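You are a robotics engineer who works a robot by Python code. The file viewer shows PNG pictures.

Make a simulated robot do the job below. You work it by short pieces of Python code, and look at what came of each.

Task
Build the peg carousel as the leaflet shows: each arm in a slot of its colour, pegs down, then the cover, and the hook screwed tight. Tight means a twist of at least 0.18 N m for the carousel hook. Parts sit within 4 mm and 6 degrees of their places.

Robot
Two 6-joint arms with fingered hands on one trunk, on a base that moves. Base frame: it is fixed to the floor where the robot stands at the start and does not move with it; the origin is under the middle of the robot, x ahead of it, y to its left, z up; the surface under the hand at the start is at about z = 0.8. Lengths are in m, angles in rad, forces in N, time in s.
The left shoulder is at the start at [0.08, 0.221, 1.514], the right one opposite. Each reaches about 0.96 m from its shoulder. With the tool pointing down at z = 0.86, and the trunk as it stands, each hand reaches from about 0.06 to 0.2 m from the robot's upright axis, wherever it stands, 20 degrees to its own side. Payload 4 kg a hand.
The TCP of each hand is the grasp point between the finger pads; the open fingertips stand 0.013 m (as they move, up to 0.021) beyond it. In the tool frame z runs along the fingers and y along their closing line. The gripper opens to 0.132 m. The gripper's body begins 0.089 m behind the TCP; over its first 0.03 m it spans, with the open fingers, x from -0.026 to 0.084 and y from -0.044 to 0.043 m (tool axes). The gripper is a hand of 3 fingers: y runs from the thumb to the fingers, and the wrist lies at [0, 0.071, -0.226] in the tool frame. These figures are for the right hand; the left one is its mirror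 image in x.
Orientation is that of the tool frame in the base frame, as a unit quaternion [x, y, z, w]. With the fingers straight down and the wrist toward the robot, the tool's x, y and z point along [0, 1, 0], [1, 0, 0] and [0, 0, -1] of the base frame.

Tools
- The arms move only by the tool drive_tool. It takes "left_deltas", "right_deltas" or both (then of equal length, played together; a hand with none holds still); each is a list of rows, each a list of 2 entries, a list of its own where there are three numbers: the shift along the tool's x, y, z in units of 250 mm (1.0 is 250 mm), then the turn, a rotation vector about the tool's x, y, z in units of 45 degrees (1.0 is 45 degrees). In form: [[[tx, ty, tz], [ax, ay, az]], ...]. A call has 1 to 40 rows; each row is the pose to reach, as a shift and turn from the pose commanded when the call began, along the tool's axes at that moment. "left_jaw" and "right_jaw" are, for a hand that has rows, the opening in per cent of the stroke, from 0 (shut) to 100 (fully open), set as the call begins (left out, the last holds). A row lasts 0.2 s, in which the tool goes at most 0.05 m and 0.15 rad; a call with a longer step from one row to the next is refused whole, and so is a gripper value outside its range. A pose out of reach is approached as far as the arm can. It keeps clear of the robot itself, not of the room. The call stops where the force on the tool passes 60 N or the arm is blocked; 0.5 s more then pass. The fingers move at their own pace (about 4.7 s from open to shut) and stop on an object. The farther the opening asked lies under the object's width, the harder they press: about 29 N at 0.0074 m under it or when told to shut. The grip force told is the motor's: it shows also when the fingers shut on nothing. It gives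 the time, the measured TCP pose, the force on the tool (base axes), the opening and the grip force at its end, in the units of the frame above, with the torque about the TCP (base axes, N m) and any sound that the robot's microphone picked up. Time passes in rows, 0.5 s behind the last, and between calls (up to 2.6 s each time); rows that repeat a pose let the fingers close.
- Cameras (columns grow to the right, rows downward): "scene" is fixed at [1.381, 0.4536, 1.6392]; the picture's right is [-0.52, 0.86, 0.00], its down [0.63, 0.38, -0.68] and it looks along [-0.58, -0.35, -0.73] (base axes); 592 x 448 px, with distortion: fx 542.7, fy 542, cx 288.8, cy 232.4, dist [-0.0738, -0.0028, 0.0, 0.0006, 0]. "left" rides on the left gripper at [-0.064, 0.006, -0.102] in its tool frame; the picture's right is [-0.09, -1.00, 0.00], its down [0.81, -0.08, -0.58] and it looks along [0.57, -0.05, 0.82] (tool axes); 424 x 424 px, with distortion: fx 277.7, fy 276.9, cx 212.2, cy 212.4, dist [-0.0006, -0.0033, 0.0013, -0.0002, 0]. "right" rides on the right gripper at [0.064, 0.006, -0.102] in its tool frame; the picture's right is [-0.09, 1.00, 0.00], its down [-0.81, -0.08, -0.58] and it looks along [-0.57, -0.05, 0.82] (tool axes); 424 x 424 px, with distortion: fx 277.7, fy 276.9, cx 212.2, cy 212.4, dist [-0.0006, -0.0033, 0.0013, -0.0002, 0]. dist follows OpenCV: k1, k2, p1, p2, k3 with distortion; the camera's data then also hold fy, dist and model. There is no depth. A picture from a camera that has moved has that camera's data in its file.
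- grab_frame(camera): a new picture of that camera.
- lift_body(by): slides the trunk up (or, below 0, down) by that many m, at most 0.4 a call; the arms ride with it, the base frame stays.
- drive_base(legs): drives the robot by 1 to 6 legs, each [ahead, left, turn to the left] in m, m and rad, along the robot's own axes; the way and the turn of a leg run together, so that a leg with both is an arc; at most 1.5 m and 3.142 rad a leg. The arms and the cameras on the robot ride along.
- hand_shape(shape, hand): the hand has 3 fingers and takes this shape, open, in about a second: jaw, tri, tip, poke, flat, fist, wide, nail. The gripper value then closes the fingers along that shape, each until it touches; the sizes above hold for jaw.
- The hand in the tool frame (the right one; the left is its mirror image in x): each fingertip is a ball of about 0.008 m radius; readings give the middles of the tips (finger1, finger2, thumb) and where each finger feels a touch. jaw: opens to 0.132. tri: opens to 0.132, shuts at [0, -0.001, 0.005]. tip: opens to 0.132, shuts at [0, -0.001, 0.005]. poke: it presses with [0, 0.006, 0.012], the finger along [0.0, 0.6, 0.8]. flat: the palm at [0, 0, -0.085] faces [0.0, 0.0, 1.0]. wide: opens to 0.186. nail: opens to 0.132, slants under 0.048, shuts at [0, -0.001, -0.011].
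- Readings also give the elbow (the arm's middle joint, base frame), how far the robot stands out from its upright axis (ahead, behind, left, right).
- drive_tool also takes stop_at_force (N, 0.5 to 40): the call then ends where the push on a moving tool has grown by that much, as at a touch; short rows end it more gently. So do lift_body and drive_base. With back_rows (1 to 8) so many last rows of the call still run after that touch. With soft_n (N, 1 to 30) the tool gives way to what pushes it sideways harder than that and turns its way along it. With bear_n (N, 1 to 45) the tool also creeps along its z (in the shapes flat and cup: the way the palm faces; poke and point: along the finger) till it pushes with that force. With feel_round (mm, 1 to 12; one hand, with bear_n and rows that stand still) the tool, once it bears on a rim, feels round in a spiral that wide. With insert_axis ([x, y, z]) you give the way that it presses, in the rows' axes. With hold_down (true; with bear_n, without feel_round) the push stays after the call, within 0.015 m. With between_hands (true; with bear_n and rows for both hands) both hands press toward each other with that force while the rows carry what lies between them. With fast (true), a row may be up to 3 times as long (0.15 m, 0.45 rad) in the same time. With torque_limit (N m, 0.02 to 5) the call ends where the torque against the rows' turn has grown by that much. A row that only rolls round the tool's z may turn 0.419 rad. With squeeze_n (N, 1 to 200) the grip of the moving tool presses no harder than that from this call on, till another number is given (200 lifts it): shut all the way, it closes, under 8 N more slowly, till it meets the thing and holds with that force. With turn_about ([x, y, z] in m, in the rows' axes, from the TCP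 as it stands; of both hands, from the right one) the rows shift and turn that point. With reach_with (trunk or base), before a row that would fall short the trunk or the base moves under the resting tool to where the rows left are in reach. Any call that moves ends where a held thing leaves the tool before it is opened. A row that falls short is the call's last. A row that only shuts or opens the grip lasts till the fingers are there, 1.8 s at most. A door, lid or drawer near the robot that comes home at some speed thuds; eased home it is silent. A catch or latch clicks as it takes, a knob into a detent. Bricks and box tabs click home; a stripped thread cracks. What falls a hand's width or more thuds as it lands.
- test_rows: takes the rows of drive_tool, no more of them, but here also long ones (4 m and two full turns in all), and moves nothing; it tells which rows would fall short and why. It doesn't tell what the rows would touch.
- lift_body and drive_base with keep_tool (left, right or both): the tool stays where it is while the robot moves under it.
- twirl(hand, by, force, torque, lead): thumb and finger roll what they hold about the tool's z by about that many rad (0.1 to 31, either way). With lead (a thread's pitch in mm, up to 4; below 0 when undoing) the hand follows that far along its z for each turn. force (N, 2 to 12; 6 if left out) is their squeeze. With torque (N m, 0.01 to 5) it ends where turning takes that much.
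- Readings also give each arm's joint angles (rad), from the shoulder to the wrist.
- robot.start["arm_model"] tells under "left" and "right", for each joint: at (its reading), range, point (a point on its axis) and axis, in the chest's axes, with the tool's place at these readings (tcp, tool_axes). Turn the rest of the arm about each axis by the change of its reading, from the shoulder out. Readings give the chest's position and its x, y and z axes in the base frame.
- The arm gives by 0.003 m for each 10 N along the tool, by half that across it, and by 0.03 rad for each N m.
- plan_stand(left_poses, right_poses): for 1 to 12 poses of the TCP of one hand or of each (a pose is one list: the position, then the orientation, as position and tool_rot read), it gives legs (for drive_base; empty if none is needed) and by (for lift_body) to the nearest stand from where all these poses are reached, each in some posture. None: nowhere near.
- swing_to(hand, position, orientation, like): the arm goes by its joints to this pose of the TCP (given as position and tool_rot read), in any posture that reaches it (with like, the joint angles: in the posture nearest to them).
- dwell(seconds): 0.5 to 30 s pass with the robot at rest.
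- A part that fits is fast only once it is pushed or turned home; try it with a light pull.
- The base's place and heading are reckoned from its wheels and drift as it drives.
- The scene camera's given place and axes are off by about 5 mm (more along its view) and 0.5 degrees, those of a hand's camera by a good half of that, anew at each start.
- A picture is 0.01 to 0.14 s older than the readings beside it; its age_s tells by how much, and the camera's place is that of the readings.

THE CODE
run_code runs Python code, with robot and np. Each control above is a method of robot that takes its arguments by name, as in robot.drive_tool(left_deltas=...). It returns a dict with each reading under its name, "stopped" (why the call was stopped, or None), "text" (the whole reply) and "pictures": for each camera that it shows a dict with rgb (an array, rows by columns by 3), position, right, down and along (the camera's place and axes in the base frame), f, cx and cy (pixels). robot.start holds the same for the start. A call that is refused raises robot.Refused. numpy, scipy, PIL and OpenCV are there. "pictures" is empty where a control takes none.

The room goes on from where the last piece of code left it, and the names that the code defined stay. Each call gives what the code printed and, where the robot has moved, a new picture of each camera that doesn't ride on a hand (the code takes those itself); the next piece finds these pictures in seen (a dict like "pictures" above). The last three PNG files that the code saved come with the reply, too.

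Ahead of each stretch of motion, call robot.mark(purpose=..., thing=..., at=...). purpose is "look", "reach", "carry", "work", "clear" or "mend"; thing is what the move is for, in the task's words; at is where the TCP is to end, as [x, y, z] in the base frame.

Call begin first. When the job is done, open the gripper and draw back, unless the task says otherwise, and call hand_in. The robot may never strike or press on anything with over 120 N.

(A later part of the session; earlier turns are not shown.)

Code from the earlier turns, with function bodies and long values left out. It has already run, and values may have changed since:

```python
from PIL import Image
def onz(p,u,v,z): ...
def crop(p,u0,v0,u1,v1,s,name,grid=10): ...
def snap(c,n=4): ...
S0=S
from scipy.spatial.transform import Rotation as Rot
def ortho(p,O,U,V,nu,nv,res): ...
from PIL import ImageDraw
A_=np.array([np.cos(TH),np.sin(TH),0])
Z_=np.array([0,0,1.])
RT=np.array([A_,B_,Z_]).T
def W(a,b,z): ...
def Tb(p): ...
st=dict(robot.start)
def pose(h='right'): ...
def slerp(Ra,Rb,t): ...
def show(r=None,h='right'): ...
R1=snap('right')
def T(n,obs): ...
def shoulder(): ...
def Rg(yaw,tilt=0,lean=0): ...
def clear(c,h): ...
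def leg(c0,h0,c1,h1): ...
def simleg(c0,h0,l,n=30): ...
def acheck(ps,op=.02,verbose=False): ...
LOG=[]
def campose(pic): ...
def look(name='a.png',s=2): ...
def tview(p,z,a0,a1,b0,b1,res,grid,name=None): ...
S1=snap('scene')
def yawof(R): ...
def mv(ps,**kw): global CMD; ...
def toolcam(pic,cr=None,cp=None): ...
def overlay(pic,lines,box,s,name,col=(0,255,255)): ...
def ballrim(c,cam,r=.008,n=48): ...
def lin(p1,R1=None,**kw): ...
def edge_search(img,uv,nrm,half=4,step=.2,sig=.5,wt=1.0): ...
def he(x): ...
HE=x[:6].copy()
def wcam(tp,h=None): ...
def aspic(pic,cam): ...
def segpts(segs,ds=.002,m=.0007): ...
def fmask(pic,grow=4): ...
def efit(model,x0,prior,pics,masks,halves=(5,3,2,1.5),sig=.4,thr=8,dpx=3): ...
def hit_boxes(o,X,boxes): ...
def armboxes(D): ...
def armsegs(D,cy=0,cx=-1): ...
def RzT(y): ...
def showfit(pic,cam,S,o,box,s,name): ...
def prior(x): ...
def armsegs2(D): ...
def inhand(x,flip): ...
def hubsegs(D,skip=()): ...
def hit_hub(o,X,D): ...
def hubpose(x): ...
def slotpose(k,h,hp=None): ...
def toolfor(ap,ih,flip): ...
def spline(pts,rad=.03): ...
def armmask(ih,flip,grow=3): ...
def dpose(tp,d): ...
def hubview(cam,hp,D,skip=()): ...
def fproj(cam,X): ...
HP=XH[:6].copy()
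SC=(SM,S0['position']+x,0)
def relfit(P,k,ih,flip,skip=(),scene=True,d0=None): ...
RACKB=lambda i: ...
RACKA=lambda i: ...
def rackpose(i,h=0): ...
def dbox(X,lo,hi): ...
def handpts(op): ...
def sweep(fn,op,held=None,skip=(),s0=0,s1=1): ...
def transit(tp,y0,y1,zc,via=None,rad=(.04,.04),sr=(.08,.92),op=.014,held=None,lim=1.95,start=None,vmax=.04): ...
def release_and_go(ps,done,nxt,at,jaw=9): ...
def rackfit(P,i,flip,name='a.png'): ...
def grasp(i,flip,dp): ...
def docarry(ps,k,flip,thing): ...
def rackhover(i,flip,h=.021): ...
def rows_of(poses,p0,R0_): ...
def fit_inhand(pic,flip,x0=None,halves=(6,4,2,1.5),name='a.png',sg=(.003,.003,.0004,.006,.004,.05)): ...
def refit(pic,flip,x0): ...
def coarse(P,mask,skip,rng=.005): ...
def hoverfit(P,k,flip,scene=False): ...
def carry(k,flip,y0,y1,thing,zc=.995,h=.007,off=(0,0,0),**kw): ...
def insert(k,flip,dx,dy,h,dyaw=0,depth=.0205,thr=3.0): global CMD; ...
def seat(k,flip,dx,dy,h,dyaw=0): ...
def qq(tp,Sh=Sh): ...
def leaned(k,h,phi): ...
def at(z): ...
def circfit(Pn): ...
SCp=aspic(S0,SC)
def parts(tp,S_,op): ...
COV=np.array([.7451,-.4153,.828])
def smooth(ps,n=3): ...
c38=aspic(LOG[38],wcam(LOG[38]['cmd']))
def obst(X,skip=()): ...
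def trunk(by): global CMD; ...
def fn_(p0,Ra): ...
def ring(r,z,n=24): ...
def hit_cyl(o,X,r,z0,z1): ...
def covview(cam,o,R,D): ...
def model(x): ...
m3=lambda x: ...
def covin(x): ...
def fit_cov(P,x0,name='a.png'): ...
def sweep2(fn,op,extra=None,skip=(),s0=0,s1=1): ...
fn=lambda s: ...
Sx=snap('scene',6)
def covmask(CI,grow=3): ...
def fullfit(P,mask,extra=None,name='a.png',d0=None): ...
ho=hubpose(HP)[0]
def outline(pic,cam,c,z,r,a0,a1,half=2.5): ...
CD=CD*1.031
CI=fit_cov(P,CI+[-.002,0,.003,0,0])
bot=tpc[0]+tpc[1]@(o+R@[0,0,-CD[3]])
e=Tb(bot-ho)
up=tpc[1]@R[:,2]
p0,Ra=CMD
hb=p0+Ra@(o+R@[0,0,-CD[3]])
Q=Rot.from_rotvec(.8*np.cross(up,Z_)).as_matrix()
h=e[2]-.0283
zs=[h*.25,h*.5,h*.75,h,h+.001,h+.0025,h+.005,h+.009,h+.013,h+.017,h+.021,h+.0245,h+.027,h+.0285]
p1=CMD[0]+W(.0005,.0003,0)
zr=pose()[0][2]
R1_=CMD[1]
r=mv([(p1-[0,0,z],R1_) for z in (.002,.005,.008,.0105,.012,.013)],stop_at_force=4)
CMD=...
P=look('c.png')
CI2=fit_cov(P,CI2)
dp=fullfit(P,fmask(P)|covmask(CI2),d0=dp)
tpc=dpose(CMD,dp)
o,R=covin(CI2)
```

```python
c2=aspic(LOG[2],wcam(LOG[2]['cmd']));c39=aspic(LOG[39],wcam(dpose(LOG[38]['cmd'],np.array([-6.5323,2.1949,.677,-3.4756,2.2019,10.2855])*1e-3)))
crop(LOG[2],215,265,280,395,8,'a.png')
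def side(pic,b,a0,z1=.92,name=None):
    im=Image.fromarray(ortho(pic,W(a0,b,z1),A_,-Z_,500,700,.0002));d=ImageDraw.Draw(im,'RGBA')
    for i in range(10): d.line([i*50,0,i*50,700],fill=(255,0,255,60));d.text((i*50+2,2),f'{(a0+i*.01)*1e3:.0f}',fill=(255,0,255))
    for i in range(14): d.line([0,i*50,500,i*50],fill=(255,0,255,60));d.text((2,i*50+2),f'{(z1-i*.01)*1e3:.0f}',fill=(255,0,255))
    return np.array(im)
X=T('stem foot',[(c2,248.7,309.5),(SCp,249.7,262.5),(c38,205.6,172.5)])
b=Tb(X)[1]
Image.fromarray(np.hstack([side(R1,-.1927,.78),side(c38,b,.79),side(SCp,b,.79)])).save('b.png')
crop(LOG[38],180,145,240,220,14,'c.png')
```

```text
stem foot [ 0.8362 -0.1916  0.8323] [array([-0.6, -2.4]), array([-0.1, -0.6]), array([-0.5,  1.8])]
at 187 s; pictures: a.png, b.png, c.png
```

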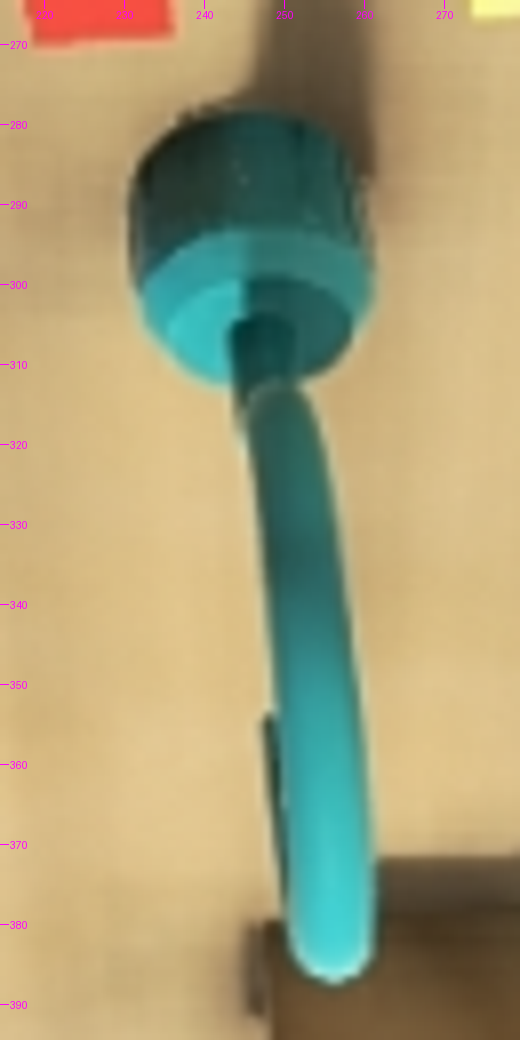

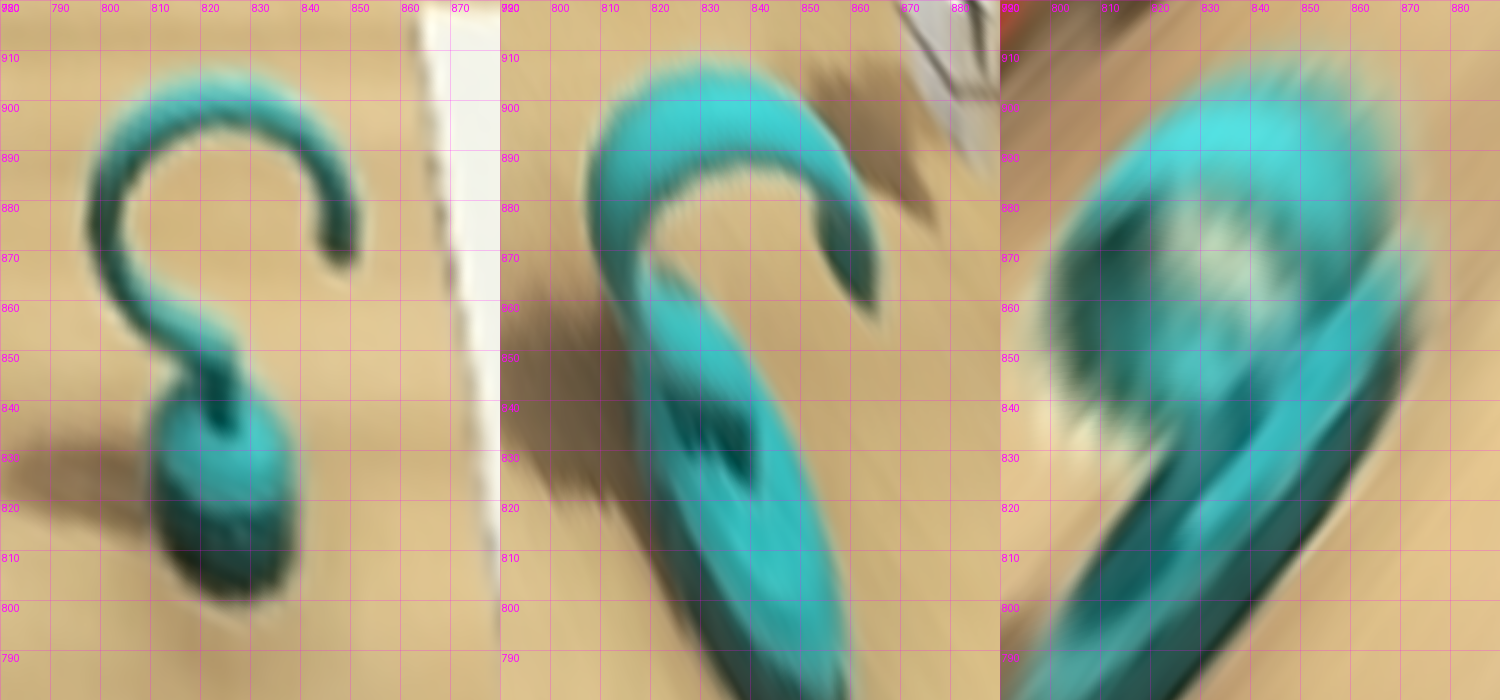

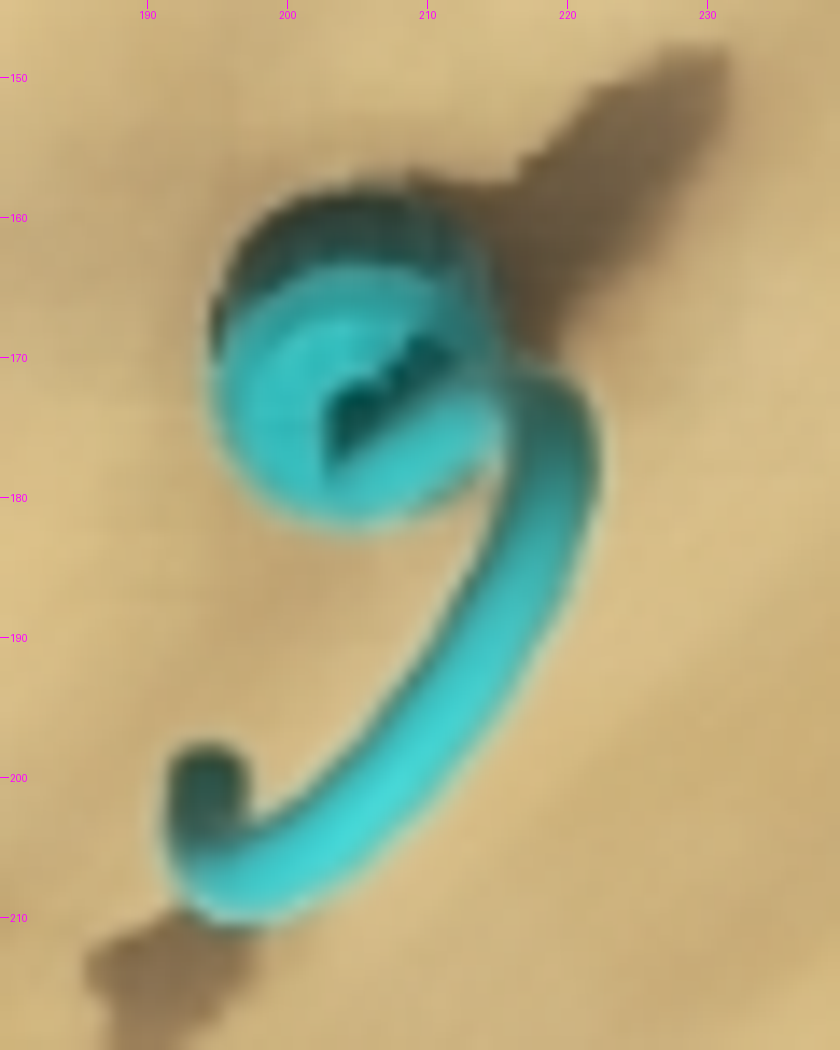

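```python
def yz(pic,tp,x):
    p,R=tp;im=Image.fromarray(ortho(pic,p+R@[x,-.09,-.125],R[:,1],R[:,2],720,600,.00025));d=ImageDraw.Draw(im,'RGBA')
    for i in range(18): d.line([i*40,0,i*40,600],fill=(255,0,255,60));d.text((i*40+2,2),f'{-90+i*10}',fill=(255,0,255))
    for i in range(15): d.line([0,i*40+20,720,i*40+20],fill=(255,0,255,60));d.text((2,i*40+22),f'{-120+i*10}',fill=(255,0,255))
    c=(360,(125-43.5)*4);d.ellipse([c[0]-111,c[1]-111,c[0]+111,c[1]+111],outline=(0,255,255,255));return np.array(im)
I3=(np.zeros(3),np.eye(3))
Image.fromarray(np.vstack([np.hstack([yz(aspic(LOG[44],he(HE)),I3,0),yz(aspic(LOG[44],he(HE)),I3,.012)]),np.hstack([yz(aspic(S1,SC),LOG[0]['cmd'],0),yz(aspic(LOG[40],he(HE)),I3,0)])])).save('a.png')
```

```text
at 187 s; pictures: a.png
```

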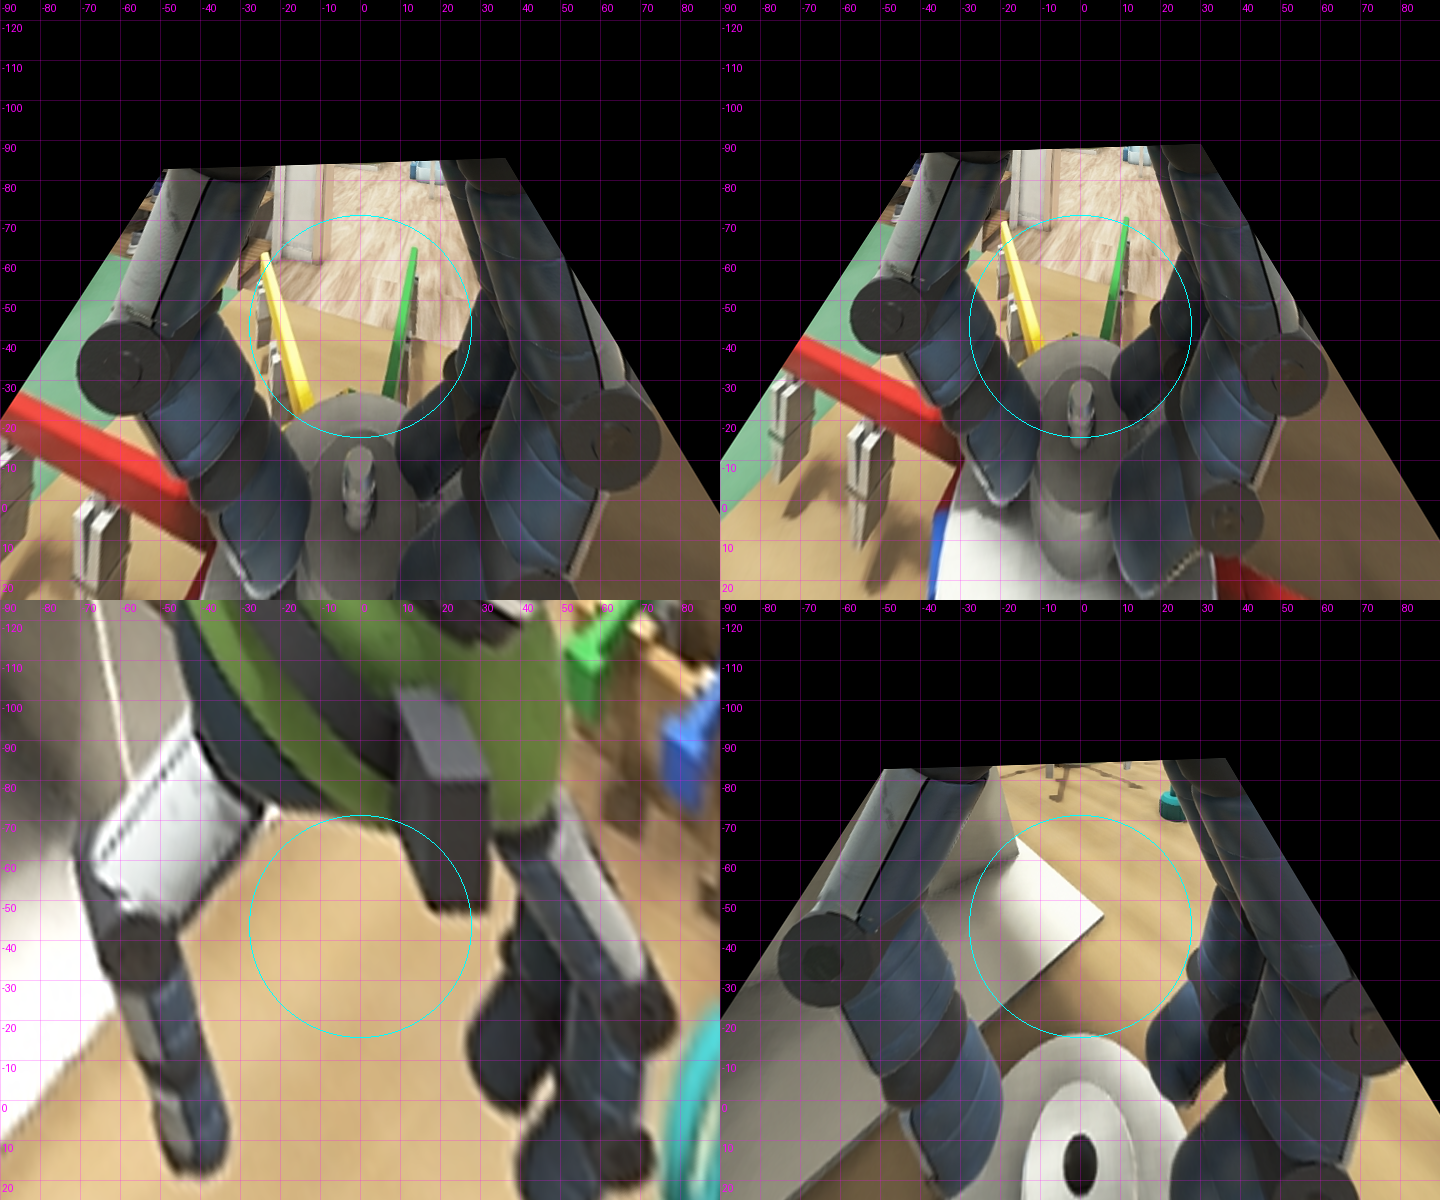

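```python
HOOK=np.array([.836,-.1915]);ZTB=.811
Sh,hd=shoulder();Su=Sh+[0,0,.06]
for z in (.943,.931):
    for ln in (0,2.5):
        out=[qq((W(HP[0],HP[1],z),Rg(y,0,ln)),Su) for y in range(-120,231,10)]
        print(z,ln,'minq6',min(o[0][5] for o in out if o[0] is not None),'maxD',max(o[1] for o in out),'q7',[float(o[0][6]) for o in out[:2]+out[-4:]],'board',min(o[2] for o in out if o[0] is not None))
DPH=np.array([-.002,-.0024,.0022])
Rh=Rg(-15,0,2);ph=W(*HOOK,.851)-RT@DPH+Rh[:,0]*.001
print(qq((ph,Rh)),qq((ph-[0,0,.022],Rh)))
ps=transit((ph,Rh),-105,-15,.95,rad=(.025,.03),sr=(.1,.68),op=.038,lim=1.975)
for p,R in ps[-8:]: print(Tb(p).round(3),Tb(R[:,2]).round(3),round(yawof(R),1))
```

```text
0.943 0 minq6 -1.9 maxD 0.714 q7 [2.91, 2.65, -2.35, -2.58, -2.83, -3.1] board 0.1
0.943 2.5 minq6 -1.93 maxD 0.705 q7 [2.93, 2.68, -2.38, -2.61, -2.85, -3.1] board 0.11
0.931 0 minq6 -1.81 maxD 0.721 q7 [2.91, 2.64, -2.33, -2.56, -2.82, -3.1] board 0.094
0.931 2.5 minq6 -1.86 maxD 0.712 q7 [2.92, 2.67, -2.37, -2.59, -2.84, -3.1] board 0.104
(array([ 1.18,  0.28,  0.  ,  0.95, -0.13, -1.87, -0.21]), np.float64(0.673), np.float64(0.06)) (array([ 1.18,  0.32,  0.  ,  0.81, -0.13, -1.78, -0.19]), np.float64(0.689), np.float64(0.062))
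lean max 18.3 end need [0. 0.] {'n': 19, 'board': 0.06, 'margin': 0.03, 'D': 0.622, 'dq': 0.17, 'q': array([ 0.33,  0.16,  0.  ,  1.27,  0.41, -1.96,  0.7 ])} {'table': (0.0229, 1.0), 'hook': (0.005, 1.0), 'hub': (0.0059, 0.0), 'bolt': (0.0065, 0.15), 'slot4': (0.0069, 0.0), 'slot0': (0.0061, 0.0), 'slot1': (0.0175, 0.0), 'slot5': (0.0124, 0.0), 'slot6': (0.0228, 0.0), 'slot2': (0.0174, 0.0), 'slot7': (0.0087, 0.0), 'slot3': (0.0073, 0.0)}
[ 0.903 -0.183  0.95 ] [ 0.038 -0.14  -0.989] -31.4
[ 0.888 -0.184  0.95 ] [ 0.071 -0.204 -0.976] -24.4
[ 0.871 -0.186  0.95 ] [ 0.104 -0.277 -0.955] -17.6
[ 0.844 -0.189  0.94 ] [ 0.106 -0.31  -0.945] -13.7
[ 0.839 -0.189  0.902] [ 0.064 -0.215 -0.974] -14.5
[ 0.839 -0.189  0.874] [ 0.029 -0.127 -0.991] -14.9
[ 0.839 -0.189  0.857] [ 0.004 -0.065 -0.998] -15.0
[ 0.839 -0.189  0.849] [-0.009 -0.034 -0.999] -15.0
at 187 s; pictures: none, as the robot has not moved
```

```python
print(Tb(CMD[0]), yawof(CMD[1]), shoulder())
print({k:v for k,v in st.items() if k not in ('pictures','text')} if isinstance(st,dict) else st)
```

```text
[ 1.0617 -0.1657  0.9157] -105.00147026500429 (array([0.5927, 0.3297, 1.525 ]), np.float64(-0.5804585074740816))
{'stopped': None, 'clock': 187.3, 'left_position': [1.3778, 0.3419, 0.9971], 'left_tool_rot': [0.852, 0.461, 0.117, 0.217], 'left_force': [0.3, -0.2, 1.2], 'left_torque': [-0.03, -0.02, 0.03], 'left_opening': 0.1318, 'left_grip_force': 0.0, 'left_shape': 'jaw', 'left_fingertips': [[-0.0116, 0.074, 0.0047], [0.0121, 0.073, 0.0048], [-0.0003, -0.0747, 0.0037]], 'left_joint angles': [0.0, 0.642, 0.0, 0.99, 0.0, -1.831, 0.0], 'left_elbow': [1.0508, 0.5593, 1.2512], 'right_position': [1.0627, 0.1339, 0.9213], 'right_tool_rot': [0.715, -0.699, -0.021, 0.012], 'right_force': [-0.8, -0.7, 3.7], 'right_torque':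 [-0.02, 0.01, 0.01], 'right_opening': 0.0218, 'right_grip_force': 11.9, 'right_shape': 'jaw', 'right_fingertips': [[0.0121, 0.0148, 0.0048], [-0.012, 0.019, 0.0048], [0.0004, -0.0211, 0.0045]], 'right_joint angles': [-0.126, 0.187, 0.0, 1.459, 0.333, -1.073, 2.595], 'right_elbow': [0.6897, 0.2811, 1.1664], 'trunk travel left (down, up)': [-0.778, 0.062], 'robot x, y, heading': [0.6486, 0.557, -0.58], 'stands out': [0.807, 0.29, 0.293, 0.301], 'chest position': [0.6518, 0.555, 1.5248], 'chest axes': [[0.8362, -0.5484, -0.0028], [0.5484, 0.8362, -0.0001], [0.0024, -0.0014, 1.0]], 'arm_model': {'left': {'at': [0.0, 0.63862, 0.0, 1.00164, 0.00017, -1.83539, 0.0], 'range': [[-1.8675, 1.8675], [-1.15192, 2.16421], [0.0, 0.0], [0.03491, 2.56563], [-2.86234, 2.86234], [-2.00713, 2.00713], [-3.00197, 3.00197]], 'point': [[0.0737, 0.2209, 0.104], [0.0741, 0.2209, 0.0004], [0.1415, 0.2209, -0.0896], [0.3291, 0.2209, -0.2771], [0.4411, 0.2209, -0.3069], [0.673, 0.2209, -0.2899], [0.6597, 0.2209, -0.3586]], 'axis': [[-0.0039, 0.0, 1.0], [0.0, -1.0, 0.0], [0.0, 0.0, 0.0], [0.0, -1.0, 0.0], [-0.9973, -0.0001, -0.0732], [0.0, -1.0, 0.0002], [0.1902, 0.0002, 0.9818]], 'slides': [False, False, False, False, False, False, False], 'tcp': [0.7207, 0.2209, -0.5214], 'tool_axes': [[-0.0001, 1.0, -0.0002], [0.8743, 0.0002, 0.4854], [0.4854, -0.0001, -0.8743]]}, 'right': {'at': [0.02513, 0.97162, 0.0, 0.35221, -0.0178, -2.01952, -0.02705], 'range': [[-1.8675, 1.8675], [-1.15192, 2.16421], [0.0, 0.0], [0.03491, 2.56563], [-2.86234, 2.86234], [-2.00713, 2.00713], [-3.00197, 3.00197]], 'point': [[0.0737, -0.2208, 0.1041], [0.0741, -0.2208, 0.0004], [0.1672, -0.2231, -0.0626], [0.4057, -0.2291, -0.1784], [0.5028, -0.2315, -0.2416], [0.7285, -0.2372, -0.2976], [0.6838, -0.2372, -0.3515]], 'axis': [[0.0039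, 0.0, -1.0], [-0.0251, -0.9997, -0.0001], [0.0, 0.0, 0.0], [-0.0251, -0.9997, -0.0001], [0.9703, -0.0244, -0.2407], [-0.0209, -0.9996, 0.0172], [-0.6382, 0.0001, -0.7699]], 'slides': [False, False, False, False, False, False, False], 'tcp': [0.6591, -0.2372, -0.5236], 'tool_axes': [[0.0001, 1.0, 0.0], [1.0, -0.0001, 0.006], [0.006, 0.0, -1.0]]}}, "right joints allow a turn about the tool's z of": [0.175, -1.92], 'right_touch': [[0.0081, 0.0121, 0.0055], [-0.0089, 0.0133, 0.0065], [0.0014, -0.0137, 0.0042]], 'left_mean force': [-0.02, -0.16, 0.11], 'right_mean force': [-0.1, 0.15, 0.14], 'stopped in row 9 (right hand)': "the force on the tool changed by as much as was asked; the commanded pose now lies on the row's line, as far along as the tool got", 'stopped in row 11 (right hand)': "the force on the tool changed by as much as was asked; the commanded pose now lies on the row's line, as far along as the tool got"}
at 187 s; pictures: none, as the robot has not moved
```

```python
Sh,hd=shoulder()
for yaw in (0,-10,-15,-20,-25,-30,-35):
    for z in (0.828,0.85,0.88,0.91):
        p=W(HOOK[0],HOOK[1],z)-W(*DPH) if False else W(HOOK[0]+.002,HOOK[1]+.0024,z)
        print(yaw,z,[qq((p,Rg(yaw,0,l)),Sh) for l in (0,)])
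```

```text
(tp, y0, y1, zc, via=None, rad=(0.04, 0.04), sr=(0.08, 0.92), op=0.014, held=None, lim=1.95, start=None, vmax=0.04)
0 0.828 [(array([ 0.3 ,  0.23,  0.  ,  1.12,  0.28, -1.99,  0.43]), np.float64(0.649), np.float64(0.052))]
0 0.85 [(array([ 0.3 ,  0.21,  0.  ,  1.21,  0.29, -2.06,  0.46]), np.float64(0.633), np.float64(0.05))]
0 0.88 [(array([ 0.3 ,  0.19,  0.  ,  1.33,  0.31, -2.15,  0.49]), np.float64(0.612), np.float64(0.053))]
0 0.91 [(array([ 0.3 ,  0.18,  0.  ,  1.43,  0.33, -2.24,  0.53]), np.float64(0.592), np.float64(0.064))]
-10 0.828 [(array([ 0.33,  0.21,  0.  ,  1.14,  0.37, -1.95,  0.59]), np.float64(0.645), np.float64(0.053))]
-10 0.85 [(array([ 0.33,  0.19,  0.  ,  1.23,  0.38, -2.01,  0.62]), np.float64(0.629), np.float64(0.051))]
-10 0.88 [(array([ 0.33,  0.17,  0.  ,  1.35,  0.4 , -2.1 ,  0.66]), np.float64(0.608), np.float64(0.054))]
-10 0.91 [(array([ 0.33,  0.16,  0.  ,  1.45,  0.43, -2.18,  0.7 ]), np.float64(0.588), np.float64(0.065))]
-15 0.828 [(array([ 0.34,  0.2 ,  0.  ,  1.15,  0.42, -1.92,  0.66]), np.float64(0.643), np.float64(0.054))]
-15 0.85 [(array([ 0.34,  0.18,  0.  ,  1.25,  0.43, -1.99,  0.69]), np.float64(0.627), np.float64(0.052))]
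-15 0.88 [(array([ 0.34,  0.16,  0.  ,  1.36,  0.45, -2.07,  0.74]), np.float64(0.606), np.float64(0.056))]
-15 0.91 [(array([ 0.34,  0.15,  0.  ,  1.46,  0.47, -2.15,  0.78]), np.float64(0.585), np.float64(0.066))]
-20 0.828 [(array([ 0.35,  0.19,  0.  ,  1.17,  0.46, -1.89,  0.73]), np.float64(0.64), np.float64(0.056))]
-20 0.85 [(array([ 0.35,  0.17,  0.  ,  1.26,  0.47, -1.96,  0.77]), np.float64(0.624), np.float64(0.054))]
-20 0.88 [(array([ 0.35,  0.15,  0.  ,  1.37,  0.49, -2.04,  0.82]), np.float64(0.603), np.float64(0.058))]
-20 0.91 [(array([ 0.35,  0.14,  0.  ,  1.47,  0.51, -2.12,  0.87]), np.float64(0.582), np.float64(0.067))]
-25 0.828 [(array([ 0.36,  0.18,  0.  ,  1.19,  0.49, -1.86,  0.81]), np.float64(0.637), np.float64(0.059))]
-25 0.85 [(array([ 0.36,  0.16,  0.  ,  1.28,  0.51, -1.93,  0.84]), np.float64(0.621), np.float64(0.057))]
-25 0.88 [(array([ 0.36,  0.14,  0.  ,  1.39,  0.52, -2.01,  0.89]), np.float64(0.6), np.float64(0.06))]
-25 0.91 [(array([ 0.36,  0.13,  0.  ,  1.49,  0.55, -2.08,  0.94]), np.float64(0.579), np.float64(0.07))]
-30 0.828 [(array([ 0.37,  0.16,  0.  ,  1.21,  0.53, -1.83,  0.88]), np.float64(0.634), np.float64(0.061))]
-30 0.85 [(array([ 0.37,  0.14,  0.  ,  1.3 ,  0.54, -1.89,  0.92]), np.float64(0.618), np.float64(0.059))]
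-30 0.88 [(array([ 0.37,  0.13,  0.  ,  1.41,  0.56, -1.97,  0.97]), np.float64(0.597), np.float64(0.063))]
-30 0.91 [(array([ 0.37,  0.12,  0.  ,  1.5 ,  0.58, -2.05,  1.02]), np.float64(0.576), np.float64(0.072))]
-35 0.828 [(array([ 0.38,  0.15,  0.  ,  1.22,  0.56, -1.79,  0.95]), np.float64(0.631), np.float64(0.065))]
-35 0.85 [(array([ 0.38,  0.13,  0.  ,  1.31,  0.57, -1.85,  0.99]), np.float64(0.615), np.float64(0.063))]
-35 0.88 [(array([ 0.38,  0.11,  0.  ,  1.42,  0.59, -1.93,  1.04]), np.float64(0.593), np.float64(0.066))]
-35 0.91 [(array([ 0.38,  0.11,  0.  ,  1.52,  0.61, -2.  ,  1.09]), np.float64(0.572), np.float64(0.075))]
at 187 s; pictures: none, as the robot has not moved
```

```python
Sh,hd=shoulder()
for yaw in (0,-10,-20):
    for z in (0.826,0.85,0.88,0.91,0.93):
        p=W(HOOK[0]+.002,HOOK[1]+.0024,z)
        print(yaw,z,qq((p,Rg(yaw,0,0)),Sh+[0,0,.058]))
robot.mark(purpose='clear',thing='cover',at=(CMD[0]+[0,0,.058]).tolist())
r=mv([CMD],jaw=29);show()
print(st['right_opening'],st['right_fingertips'],st['right_force'])
if st['right_opening']>.035:
    trunk(.058)
    pic=look('a.png')
```

```text
0 0.826 (array([ 0.3 ,  0.34,  0.  ,  0.77,  0.26, -1.75,  0.37]), np.float64(0.694), np.float64(0.052))
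0 0.85 (array([ 0.3 ,  0.28,  0.  ,  0.93,  0.27, -1.86,  0.4 ]), np.float64(0.675), np.float64(0.05))
0 0.88 (array([ 0.3 ,  0.24,  0.  ,  1.09,  0.28, -1.97,  0.43]), np.float64(0.653), np.float64(0.053))
0 0.91 (array([ 0.3 ,  0.21,  0.  ,  1.22,  0.29, -2.06,  0.46]), np.float64(0.632), np.float64(0.064))
0 0.93 (array([ 0.3 ,  0.19,  0.  ,  1.3 ,  0.3 , -2.13,  0.48]), np.float64(0.618), np.float64(0.074))
-10 0.826 (array([ 0.33,  0.31,  0.  ,  0.8 ,  0.35, -1.72,  0.5 ]), np.float64(0.69), np.float64(0.054))
-10 0.85 (array([ 0.33,  0.26,  0.  ,  0.96,  0.36, -1.82,  0.54]), np.float64(0.672), np.float64(0.051))
-10 0.88 (array([ 0.33,  0.22,  0.  ,  1.11,  0.37, -1.93,  0.58]), np.float64(0.649), np.float64(0.054))
-10 0.91 (array([ 0.33,  0.19,  0.  ,  1.24,  0.39, -2.02,  0.62]), np.float64(0.628), np.float64(0.065))
-10 0.93 (array([ 0.33,  0.18,  0.  ,  1.32,  0.4 , -2.08,  0.65]), np.float64(0.614), np.float64(0.074))
-20 0.826 (array([ 0.35,  0.28,  0.  ,  0.85,  0.43, -1.69,  0.63]), np.float64(0.685), np.float64(0.057))
-20 0.85 (array([ 0.35,  0.24,  0.  ,  0.99,  0.44, -1.78,  0.68]), np.float64(0.667), np.float64(0.054))
-20 0.88 (array([ 0.35,  0.2 ,  0.  ,  1.14,  0.45, -1.87,  0.72]), np.float64(0.644), np.float64(0.058))
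-20 0.91 (array([ 0.35,  0.17,  0.  ,  1.27,  0.47, -1.96,  0.77]), np.float64(0.623), np.float64(0.067))
-20 0.93 (array([ 0.35,  0.16,  0.  ,  1.35,  0.48, -2.02,  0.8 ]), np.float64(0.608), np.float64(0.077))
t 188.4 stop None | tab [ 1.0577 -0.1655  0.9204] yaw -104.82 z [-0.042  0.025 -0.999] F [-0.5, 0.2, 0.2] T [0.01, -0.02, -0.02] open 0.0388 grip 0.1
t 188.4 stop None | tab [ 1.0577 -0.1655  0.9204] yaw -104.82 z [-0.042  0.025 -0.999] F [-0.5, 0.2, 0.2] T [0.01, -0.02, -0.02] open 0.0388 grip 0.1
0.0388 [[0.0119, 0.027, 0.0043], [-0.0125, 0.0266, 0.0048], [0.0001, -0.0282, 0.0044]] [-0.5, 0.2, 0.2]
t 189.7 stop None | tab [ 1.0567 -0.166   0.9781] yaw -104.98 z [-0.039  0.024 -0.999] F [0.0, 0.5, 0.5] T [0.01, -0.05, 0.01] open 0.0393 grip 0.1
moved 0.057699999999999974 0.05840000000000001 [-0.836, 0.004]
# 45 read-cmd [-5.0248 -0.2992  4.3987] [-2.6877  6.3479 -0.0719] | cam-cmd [-6.1007 -0.7237  2.9159] [-4.4633  9.1018 -4.6951]
at 190 s; pictures: scene, a.png
```

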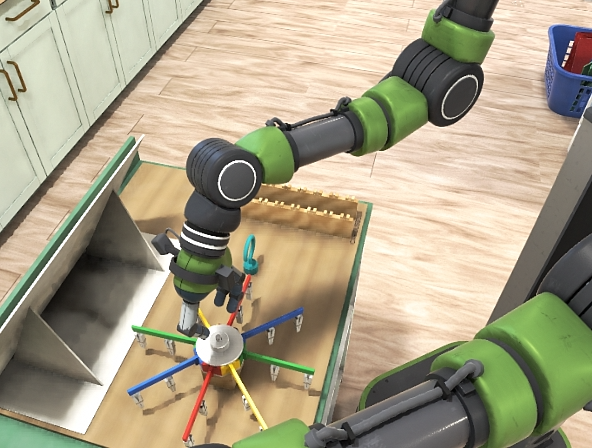

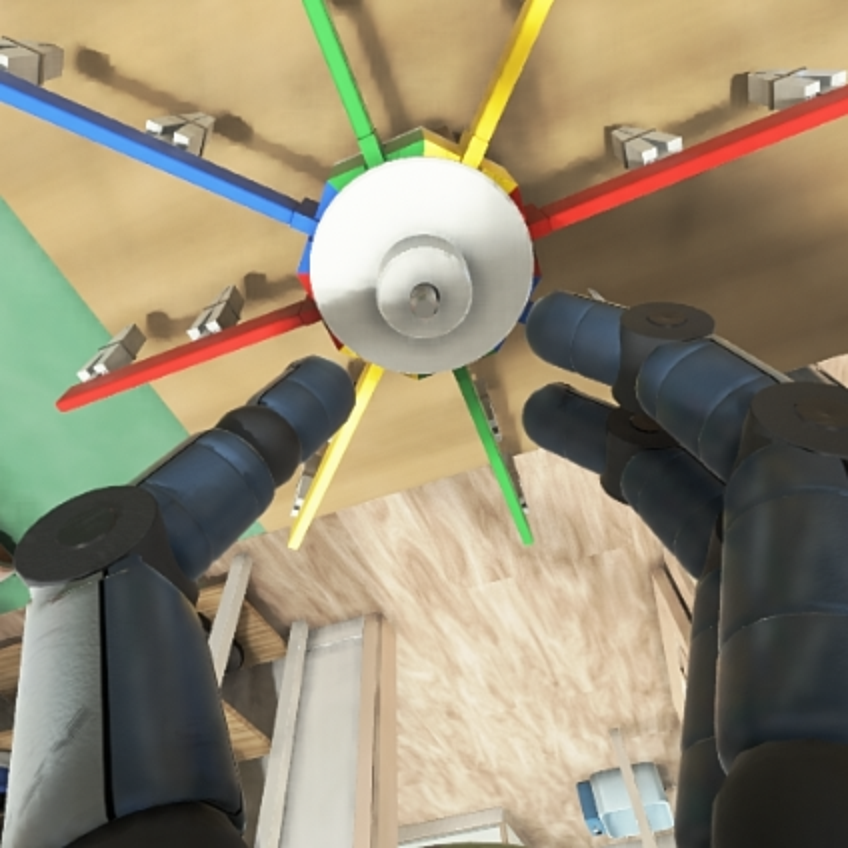

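```python
print(DPH, HOOK)
Rh=Rg(-10,0,0);ph=W(HOOK[0]+.002,HOOK[1]+.0024,0.858)
ps=transit((ph,Rh),-105,-10,.962,rad=(.01,.05),sr=(.0,.8),op=.045,lim=1.96)
for p,R in ps: print(Tb(p).round(3),round(yawof(R),1),np.degrees(np.arccos(-R[2,2])).round(1))
def path_fn(ps,start=None):
    P=[start or CMD]+list(ps)
    def fn(s):
        x=s*(len(P)-1);i=min(int(x),len(P)-2);t=x-i
        return P[i][0]*(1-t)+P[i+1][0]*t,slerp(P[i][1],P[i+1][1],t)
    return fn
print(sweep2(path_fn(ps),.045))
```

```text
[-0.002  -0.0024  0.0022] [ 0.836  -0.1915]
lean max 10.3 end need [0. 0.] {'n': 17, 'board': 0.051, 'margin': 0.05, 'D': 0.666, 'dq': 0.2, 'q': array([ 0.33,  0.25,  0.  ,  1.  ,  0.36, -1.85,  0.55])} {'hook': (0.0096, 1.0), 'bolt': (0.0182, 0.11)}
[ 1.06  -0.166  0.965] -103.1 2.5
[ 1.045 -0.167  0.962] -99.1 2.4
[ 1.026 -0.169  0.962] -93.2 2.3
[ 1.006 -0.172  0.962] -85.4 2.1
[ 0.987 -0.174  0.962] -77.5 1.8
[ 0.969 -0.175  0.962] -69.6 1.6
[ 0.952 -0.177  0.962] -61.8 1.4
[ 0.936 -0.179  0.962] -53.9 1.2
[ 0.919 -0.181  0.962] -46.1 1.0
[ 0.901 -0.182  0.962] -38.3 1.8
[ 0.884 -0.184  0.962] -30.7 4.0
[ 0.865 -0.186  0.959] -23.4 7.3
[ 0.848 -0.188  0.946] -16.0 10.3
[ 0.838 -0.189  0.917] -9.8 7.7
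[ 0.838 -0.189  0.887] -10.0 2.9
[ 0.838 -0.189  0.868] -10.0 0.8
[ 0.838 -0.189  0.858] -10.0 0.0
{'hook': (0.0096, 1.0), 'bolt': (0.0182, 0.16)}
at 190 s; pictures: none, as the robot has not moved
```

```python
robot.mark(purpose='reach',thing='hook',at=W(HOOK[0],HOOK[1],.828).tolist())
r=mv(ps,jaw=34)
pic=look('a.png')
sc=snap('scene',4);crop(sc,200,200,310,310,8,'b.png')
```

```text
t 193.6 stop None | tab [ 0.8337 -0.1912  0.8641] yaw -9.91 z [ 0.001 -0.006 -1.   ] F [-0.5, -0.8, 0.4] T [0.01, -0.01, 0.02] open 0.0451 grip 0.0
# 46 read-cmd [-4.3222 -2.0897  6.1   ] [-6.0951  1.6771 -1.5379] | cam-cmd [-5.1753 -2.5124  5.9564] [-8.6162  4.656  -4.4225]
at 194 s; pictures: scene, a.png, b.png
```

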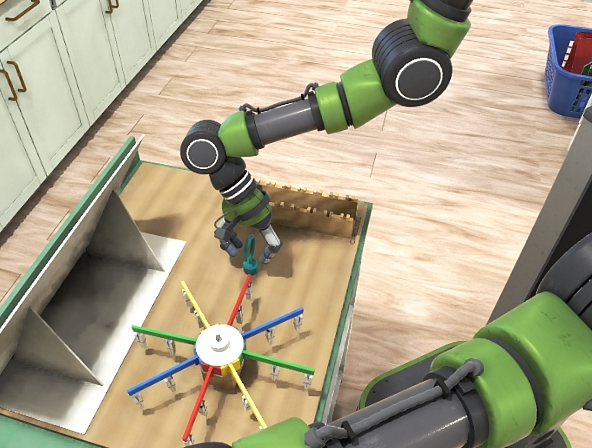

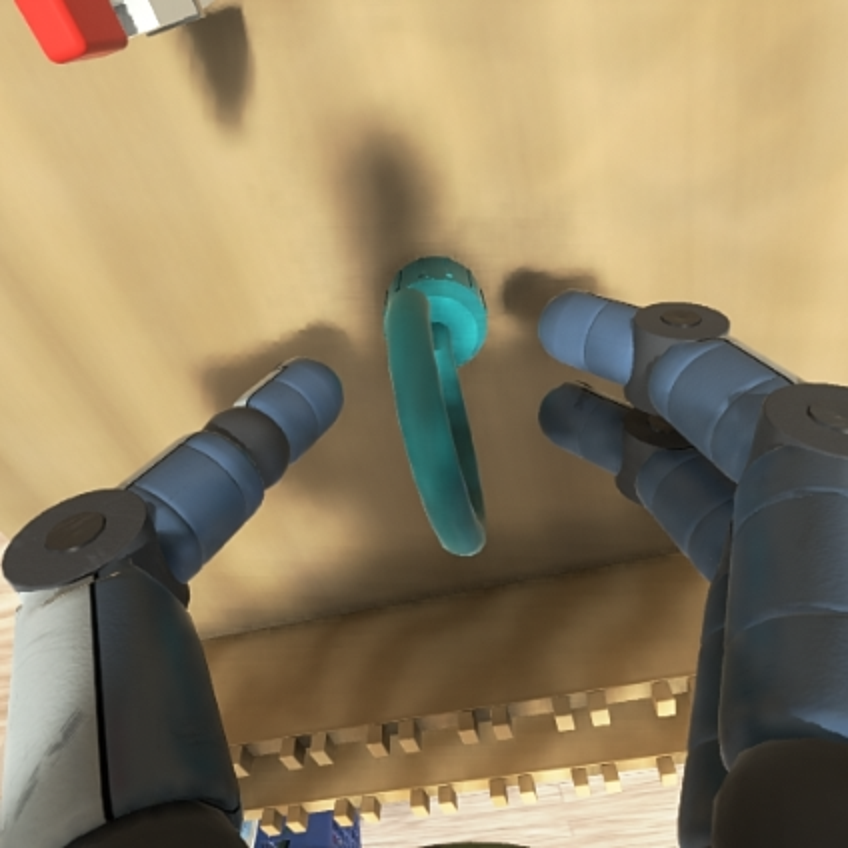

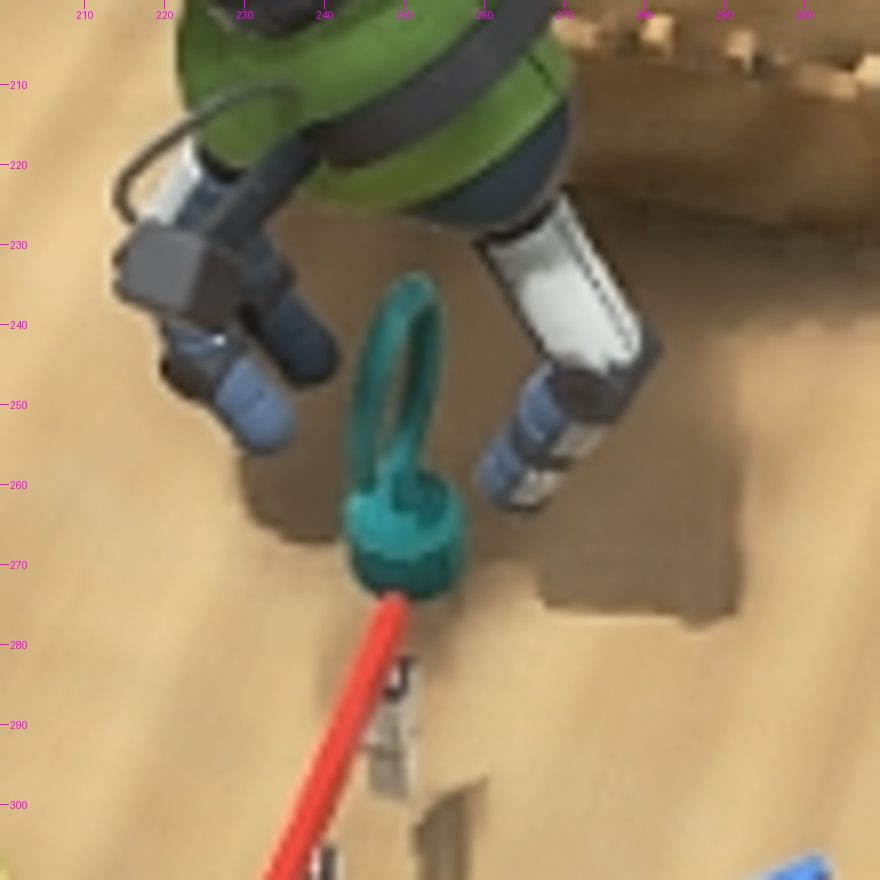

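```python
crop(pic,180,115,260,195,11,'a.png')
```

```text
at 194 s; pictures: a.png
```

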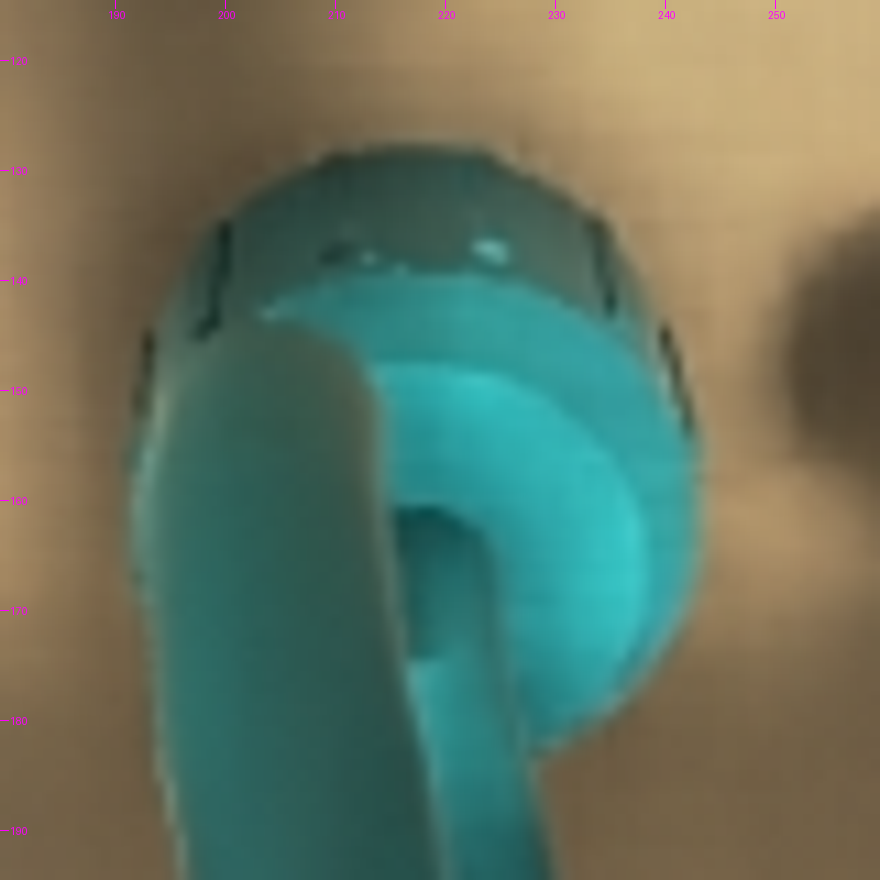

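```python
top=[(218,139),(210,140.2),(226,140),(232,143),(238,148),(242,156),(243.2,163),(242,170),(238.5,176),(233,181),(228,183.3),(191.2,162)]
bot=[(209,128.8),(217,127.3),(225,129),(231,132.5),(203,132)]
from scipy.optimize import least_squares
for dz in (0.0,0.002,0.004,0.006):
    c=aspic(pic,wcam((CMD[0]+[0,0,dz],CMD[1])))
    for h in (.016,.018,.02):
        Pt=[Tb(onz(c,u,v,.811+h)) for u,v in top];ct,rt=circfit(Pt)
        Pb=np.array([Tb(onz(c,u,v,.811)) for u,v in bot])
        print(dz,h,(ct-Tb(CMD[0])[:2]).round(4),round(rt,4),'res',np.std(np.linalg.norm(np.array(Pt)[:,:2]-ct,axis=1)).round(5),'bot r',np.linalg.norm(Pb[:,:2]-ct,axis=1).round(4))
# fingertips in the scene picture
tips=np.array(st['right_fingertips'])
for d in ([0,0,0],[-.002,-.0024,.0022],[0,-.0039,.004]):
    print(d,fproj(SC,CMD[0]+W(*d)+tips@CMD[1].T).round(1).tolist())
print(fproj(SC,[W(*HOOK,.811),W(*HOOK,.829),W(*HOOK,.9)]))
```

```text
0.0 0.016 [0.0017 0.0003] 0.0138 res 0.00014 bot r [0.0143 0.0144 0.0141 0.0139 0.0141]
0.0 0.018 [0.0027 0.    ] 0.0135 res 0.00013 bot r [0.0134 0.0135 0.0133 0.0131 0.0133]
0.0 0.02 [ 0.0036 -0.0002] 0.0133 res 0.00013 bot r [0.0125 0.0125 0.0124 0.0124 0.0125]
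0.002 0.016 [0.0008 0.0005] 0.014 res 0.00014 bot r [0.0146 0.0147 0.0144 0.0141 0.0144]
0.002 0.018 [0.0017 0.0003] 0.0138 res 0.00014 bot r [0.0136 0.0137 0.0135 0.0134 0.0136]
0.002 0.02 [0.0027 0.    ] 0.0135 res 0.00013 bot r [0.0127 0.0128 0.0127 0.0127 0.0128]
0.004 0.016 [-0.0001  0.0007] 0.0142 res 0.00014 bot r [0.0148 0.015  0.0147 0.0144 0.0147]
0.004 0.018 [0.0008 0.0005] 0.014 res 0.00014 bot r [0.0139 0.014  0.0138 0.0136 0.0139]
0.004 0.02 [0.0017 0.0003] 0.0138 res 0.00014 bot r [0.013  0.0131 0.0129 0.0129 0.0131]
0.006 0.016 [-0.001   0.0009] 0.0144 res 0.00014 bot r [0.0151 0.0153 0.015  0.0146 0.0149]
0.006 0.018 [-0.0001  0.0007] 0.0142 res 0.00014 bot r [0.0142 0.0143 0.0141 0.0139 0.0141]
0.006 0.02 [0.0008 0.0005] 0.014 res 0.00014 bot r [0.0133 0.0134 0.0132 0.0132 0.0133]
[0, 0, 0] [[232.9, 255.5], [239.1, 246.3], [264.4, 261.0]]
[-0.002, -0.0024, 0.0022] [[231.9, 253.7], [238.2, 244.6], [263.4, 259.2]]
[0, -0.0039, 0.004] [[230.8, 253.7], [237.1, 244.5], [262.3, 259.2]]
[[250.2846 268.7651]
 [249.7988 262.911 ]
 [247.7658 238.3046]]
at 194 s; pictures: none, as the robot has not moved
```

```python
tgt=CMD[0]+W(.001,.0016,0);tgt[2]=.8235
ps=lin(tgt,vmax=.02)
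print(acheck(ps,.045))
r=mv(ps,jaw=30)
pic=look('a.png')
sc=snap('scene',4);crop(sc,210,220,300,300,10,'b.png')
crop(pic,170,140,280,250,8,'c.png')
```

```text
{'n': 4, 'board': 0.051, 'margin': 0.17, 'D': 0.692, 'dq': 0.07, 'q': array([ 0.32,  0.32,  0.  ,  0.78,  0.35, -1.71,  0.5 ])}
t 194.9 stop None | tab [ 0.8348 -0.1892  0.829 ] yaw -9.91 z [ 0.001 -0.006 -1.   ] F [-0.4, 0.3, -0.2] T [0.0, 0.01, -0.01] open 0.0387 grip 0.0
# 47 read-cmd [-4.2317 -1.7146  5.5   ] [-6.0951  1.6771 -1.5379] | cam-cmd [-4.6135 -2.946   4.3056] [-8.0191  5.4976 -3.1106]
at 195 s; pictures: scene, a.png, b.png, c.png
```

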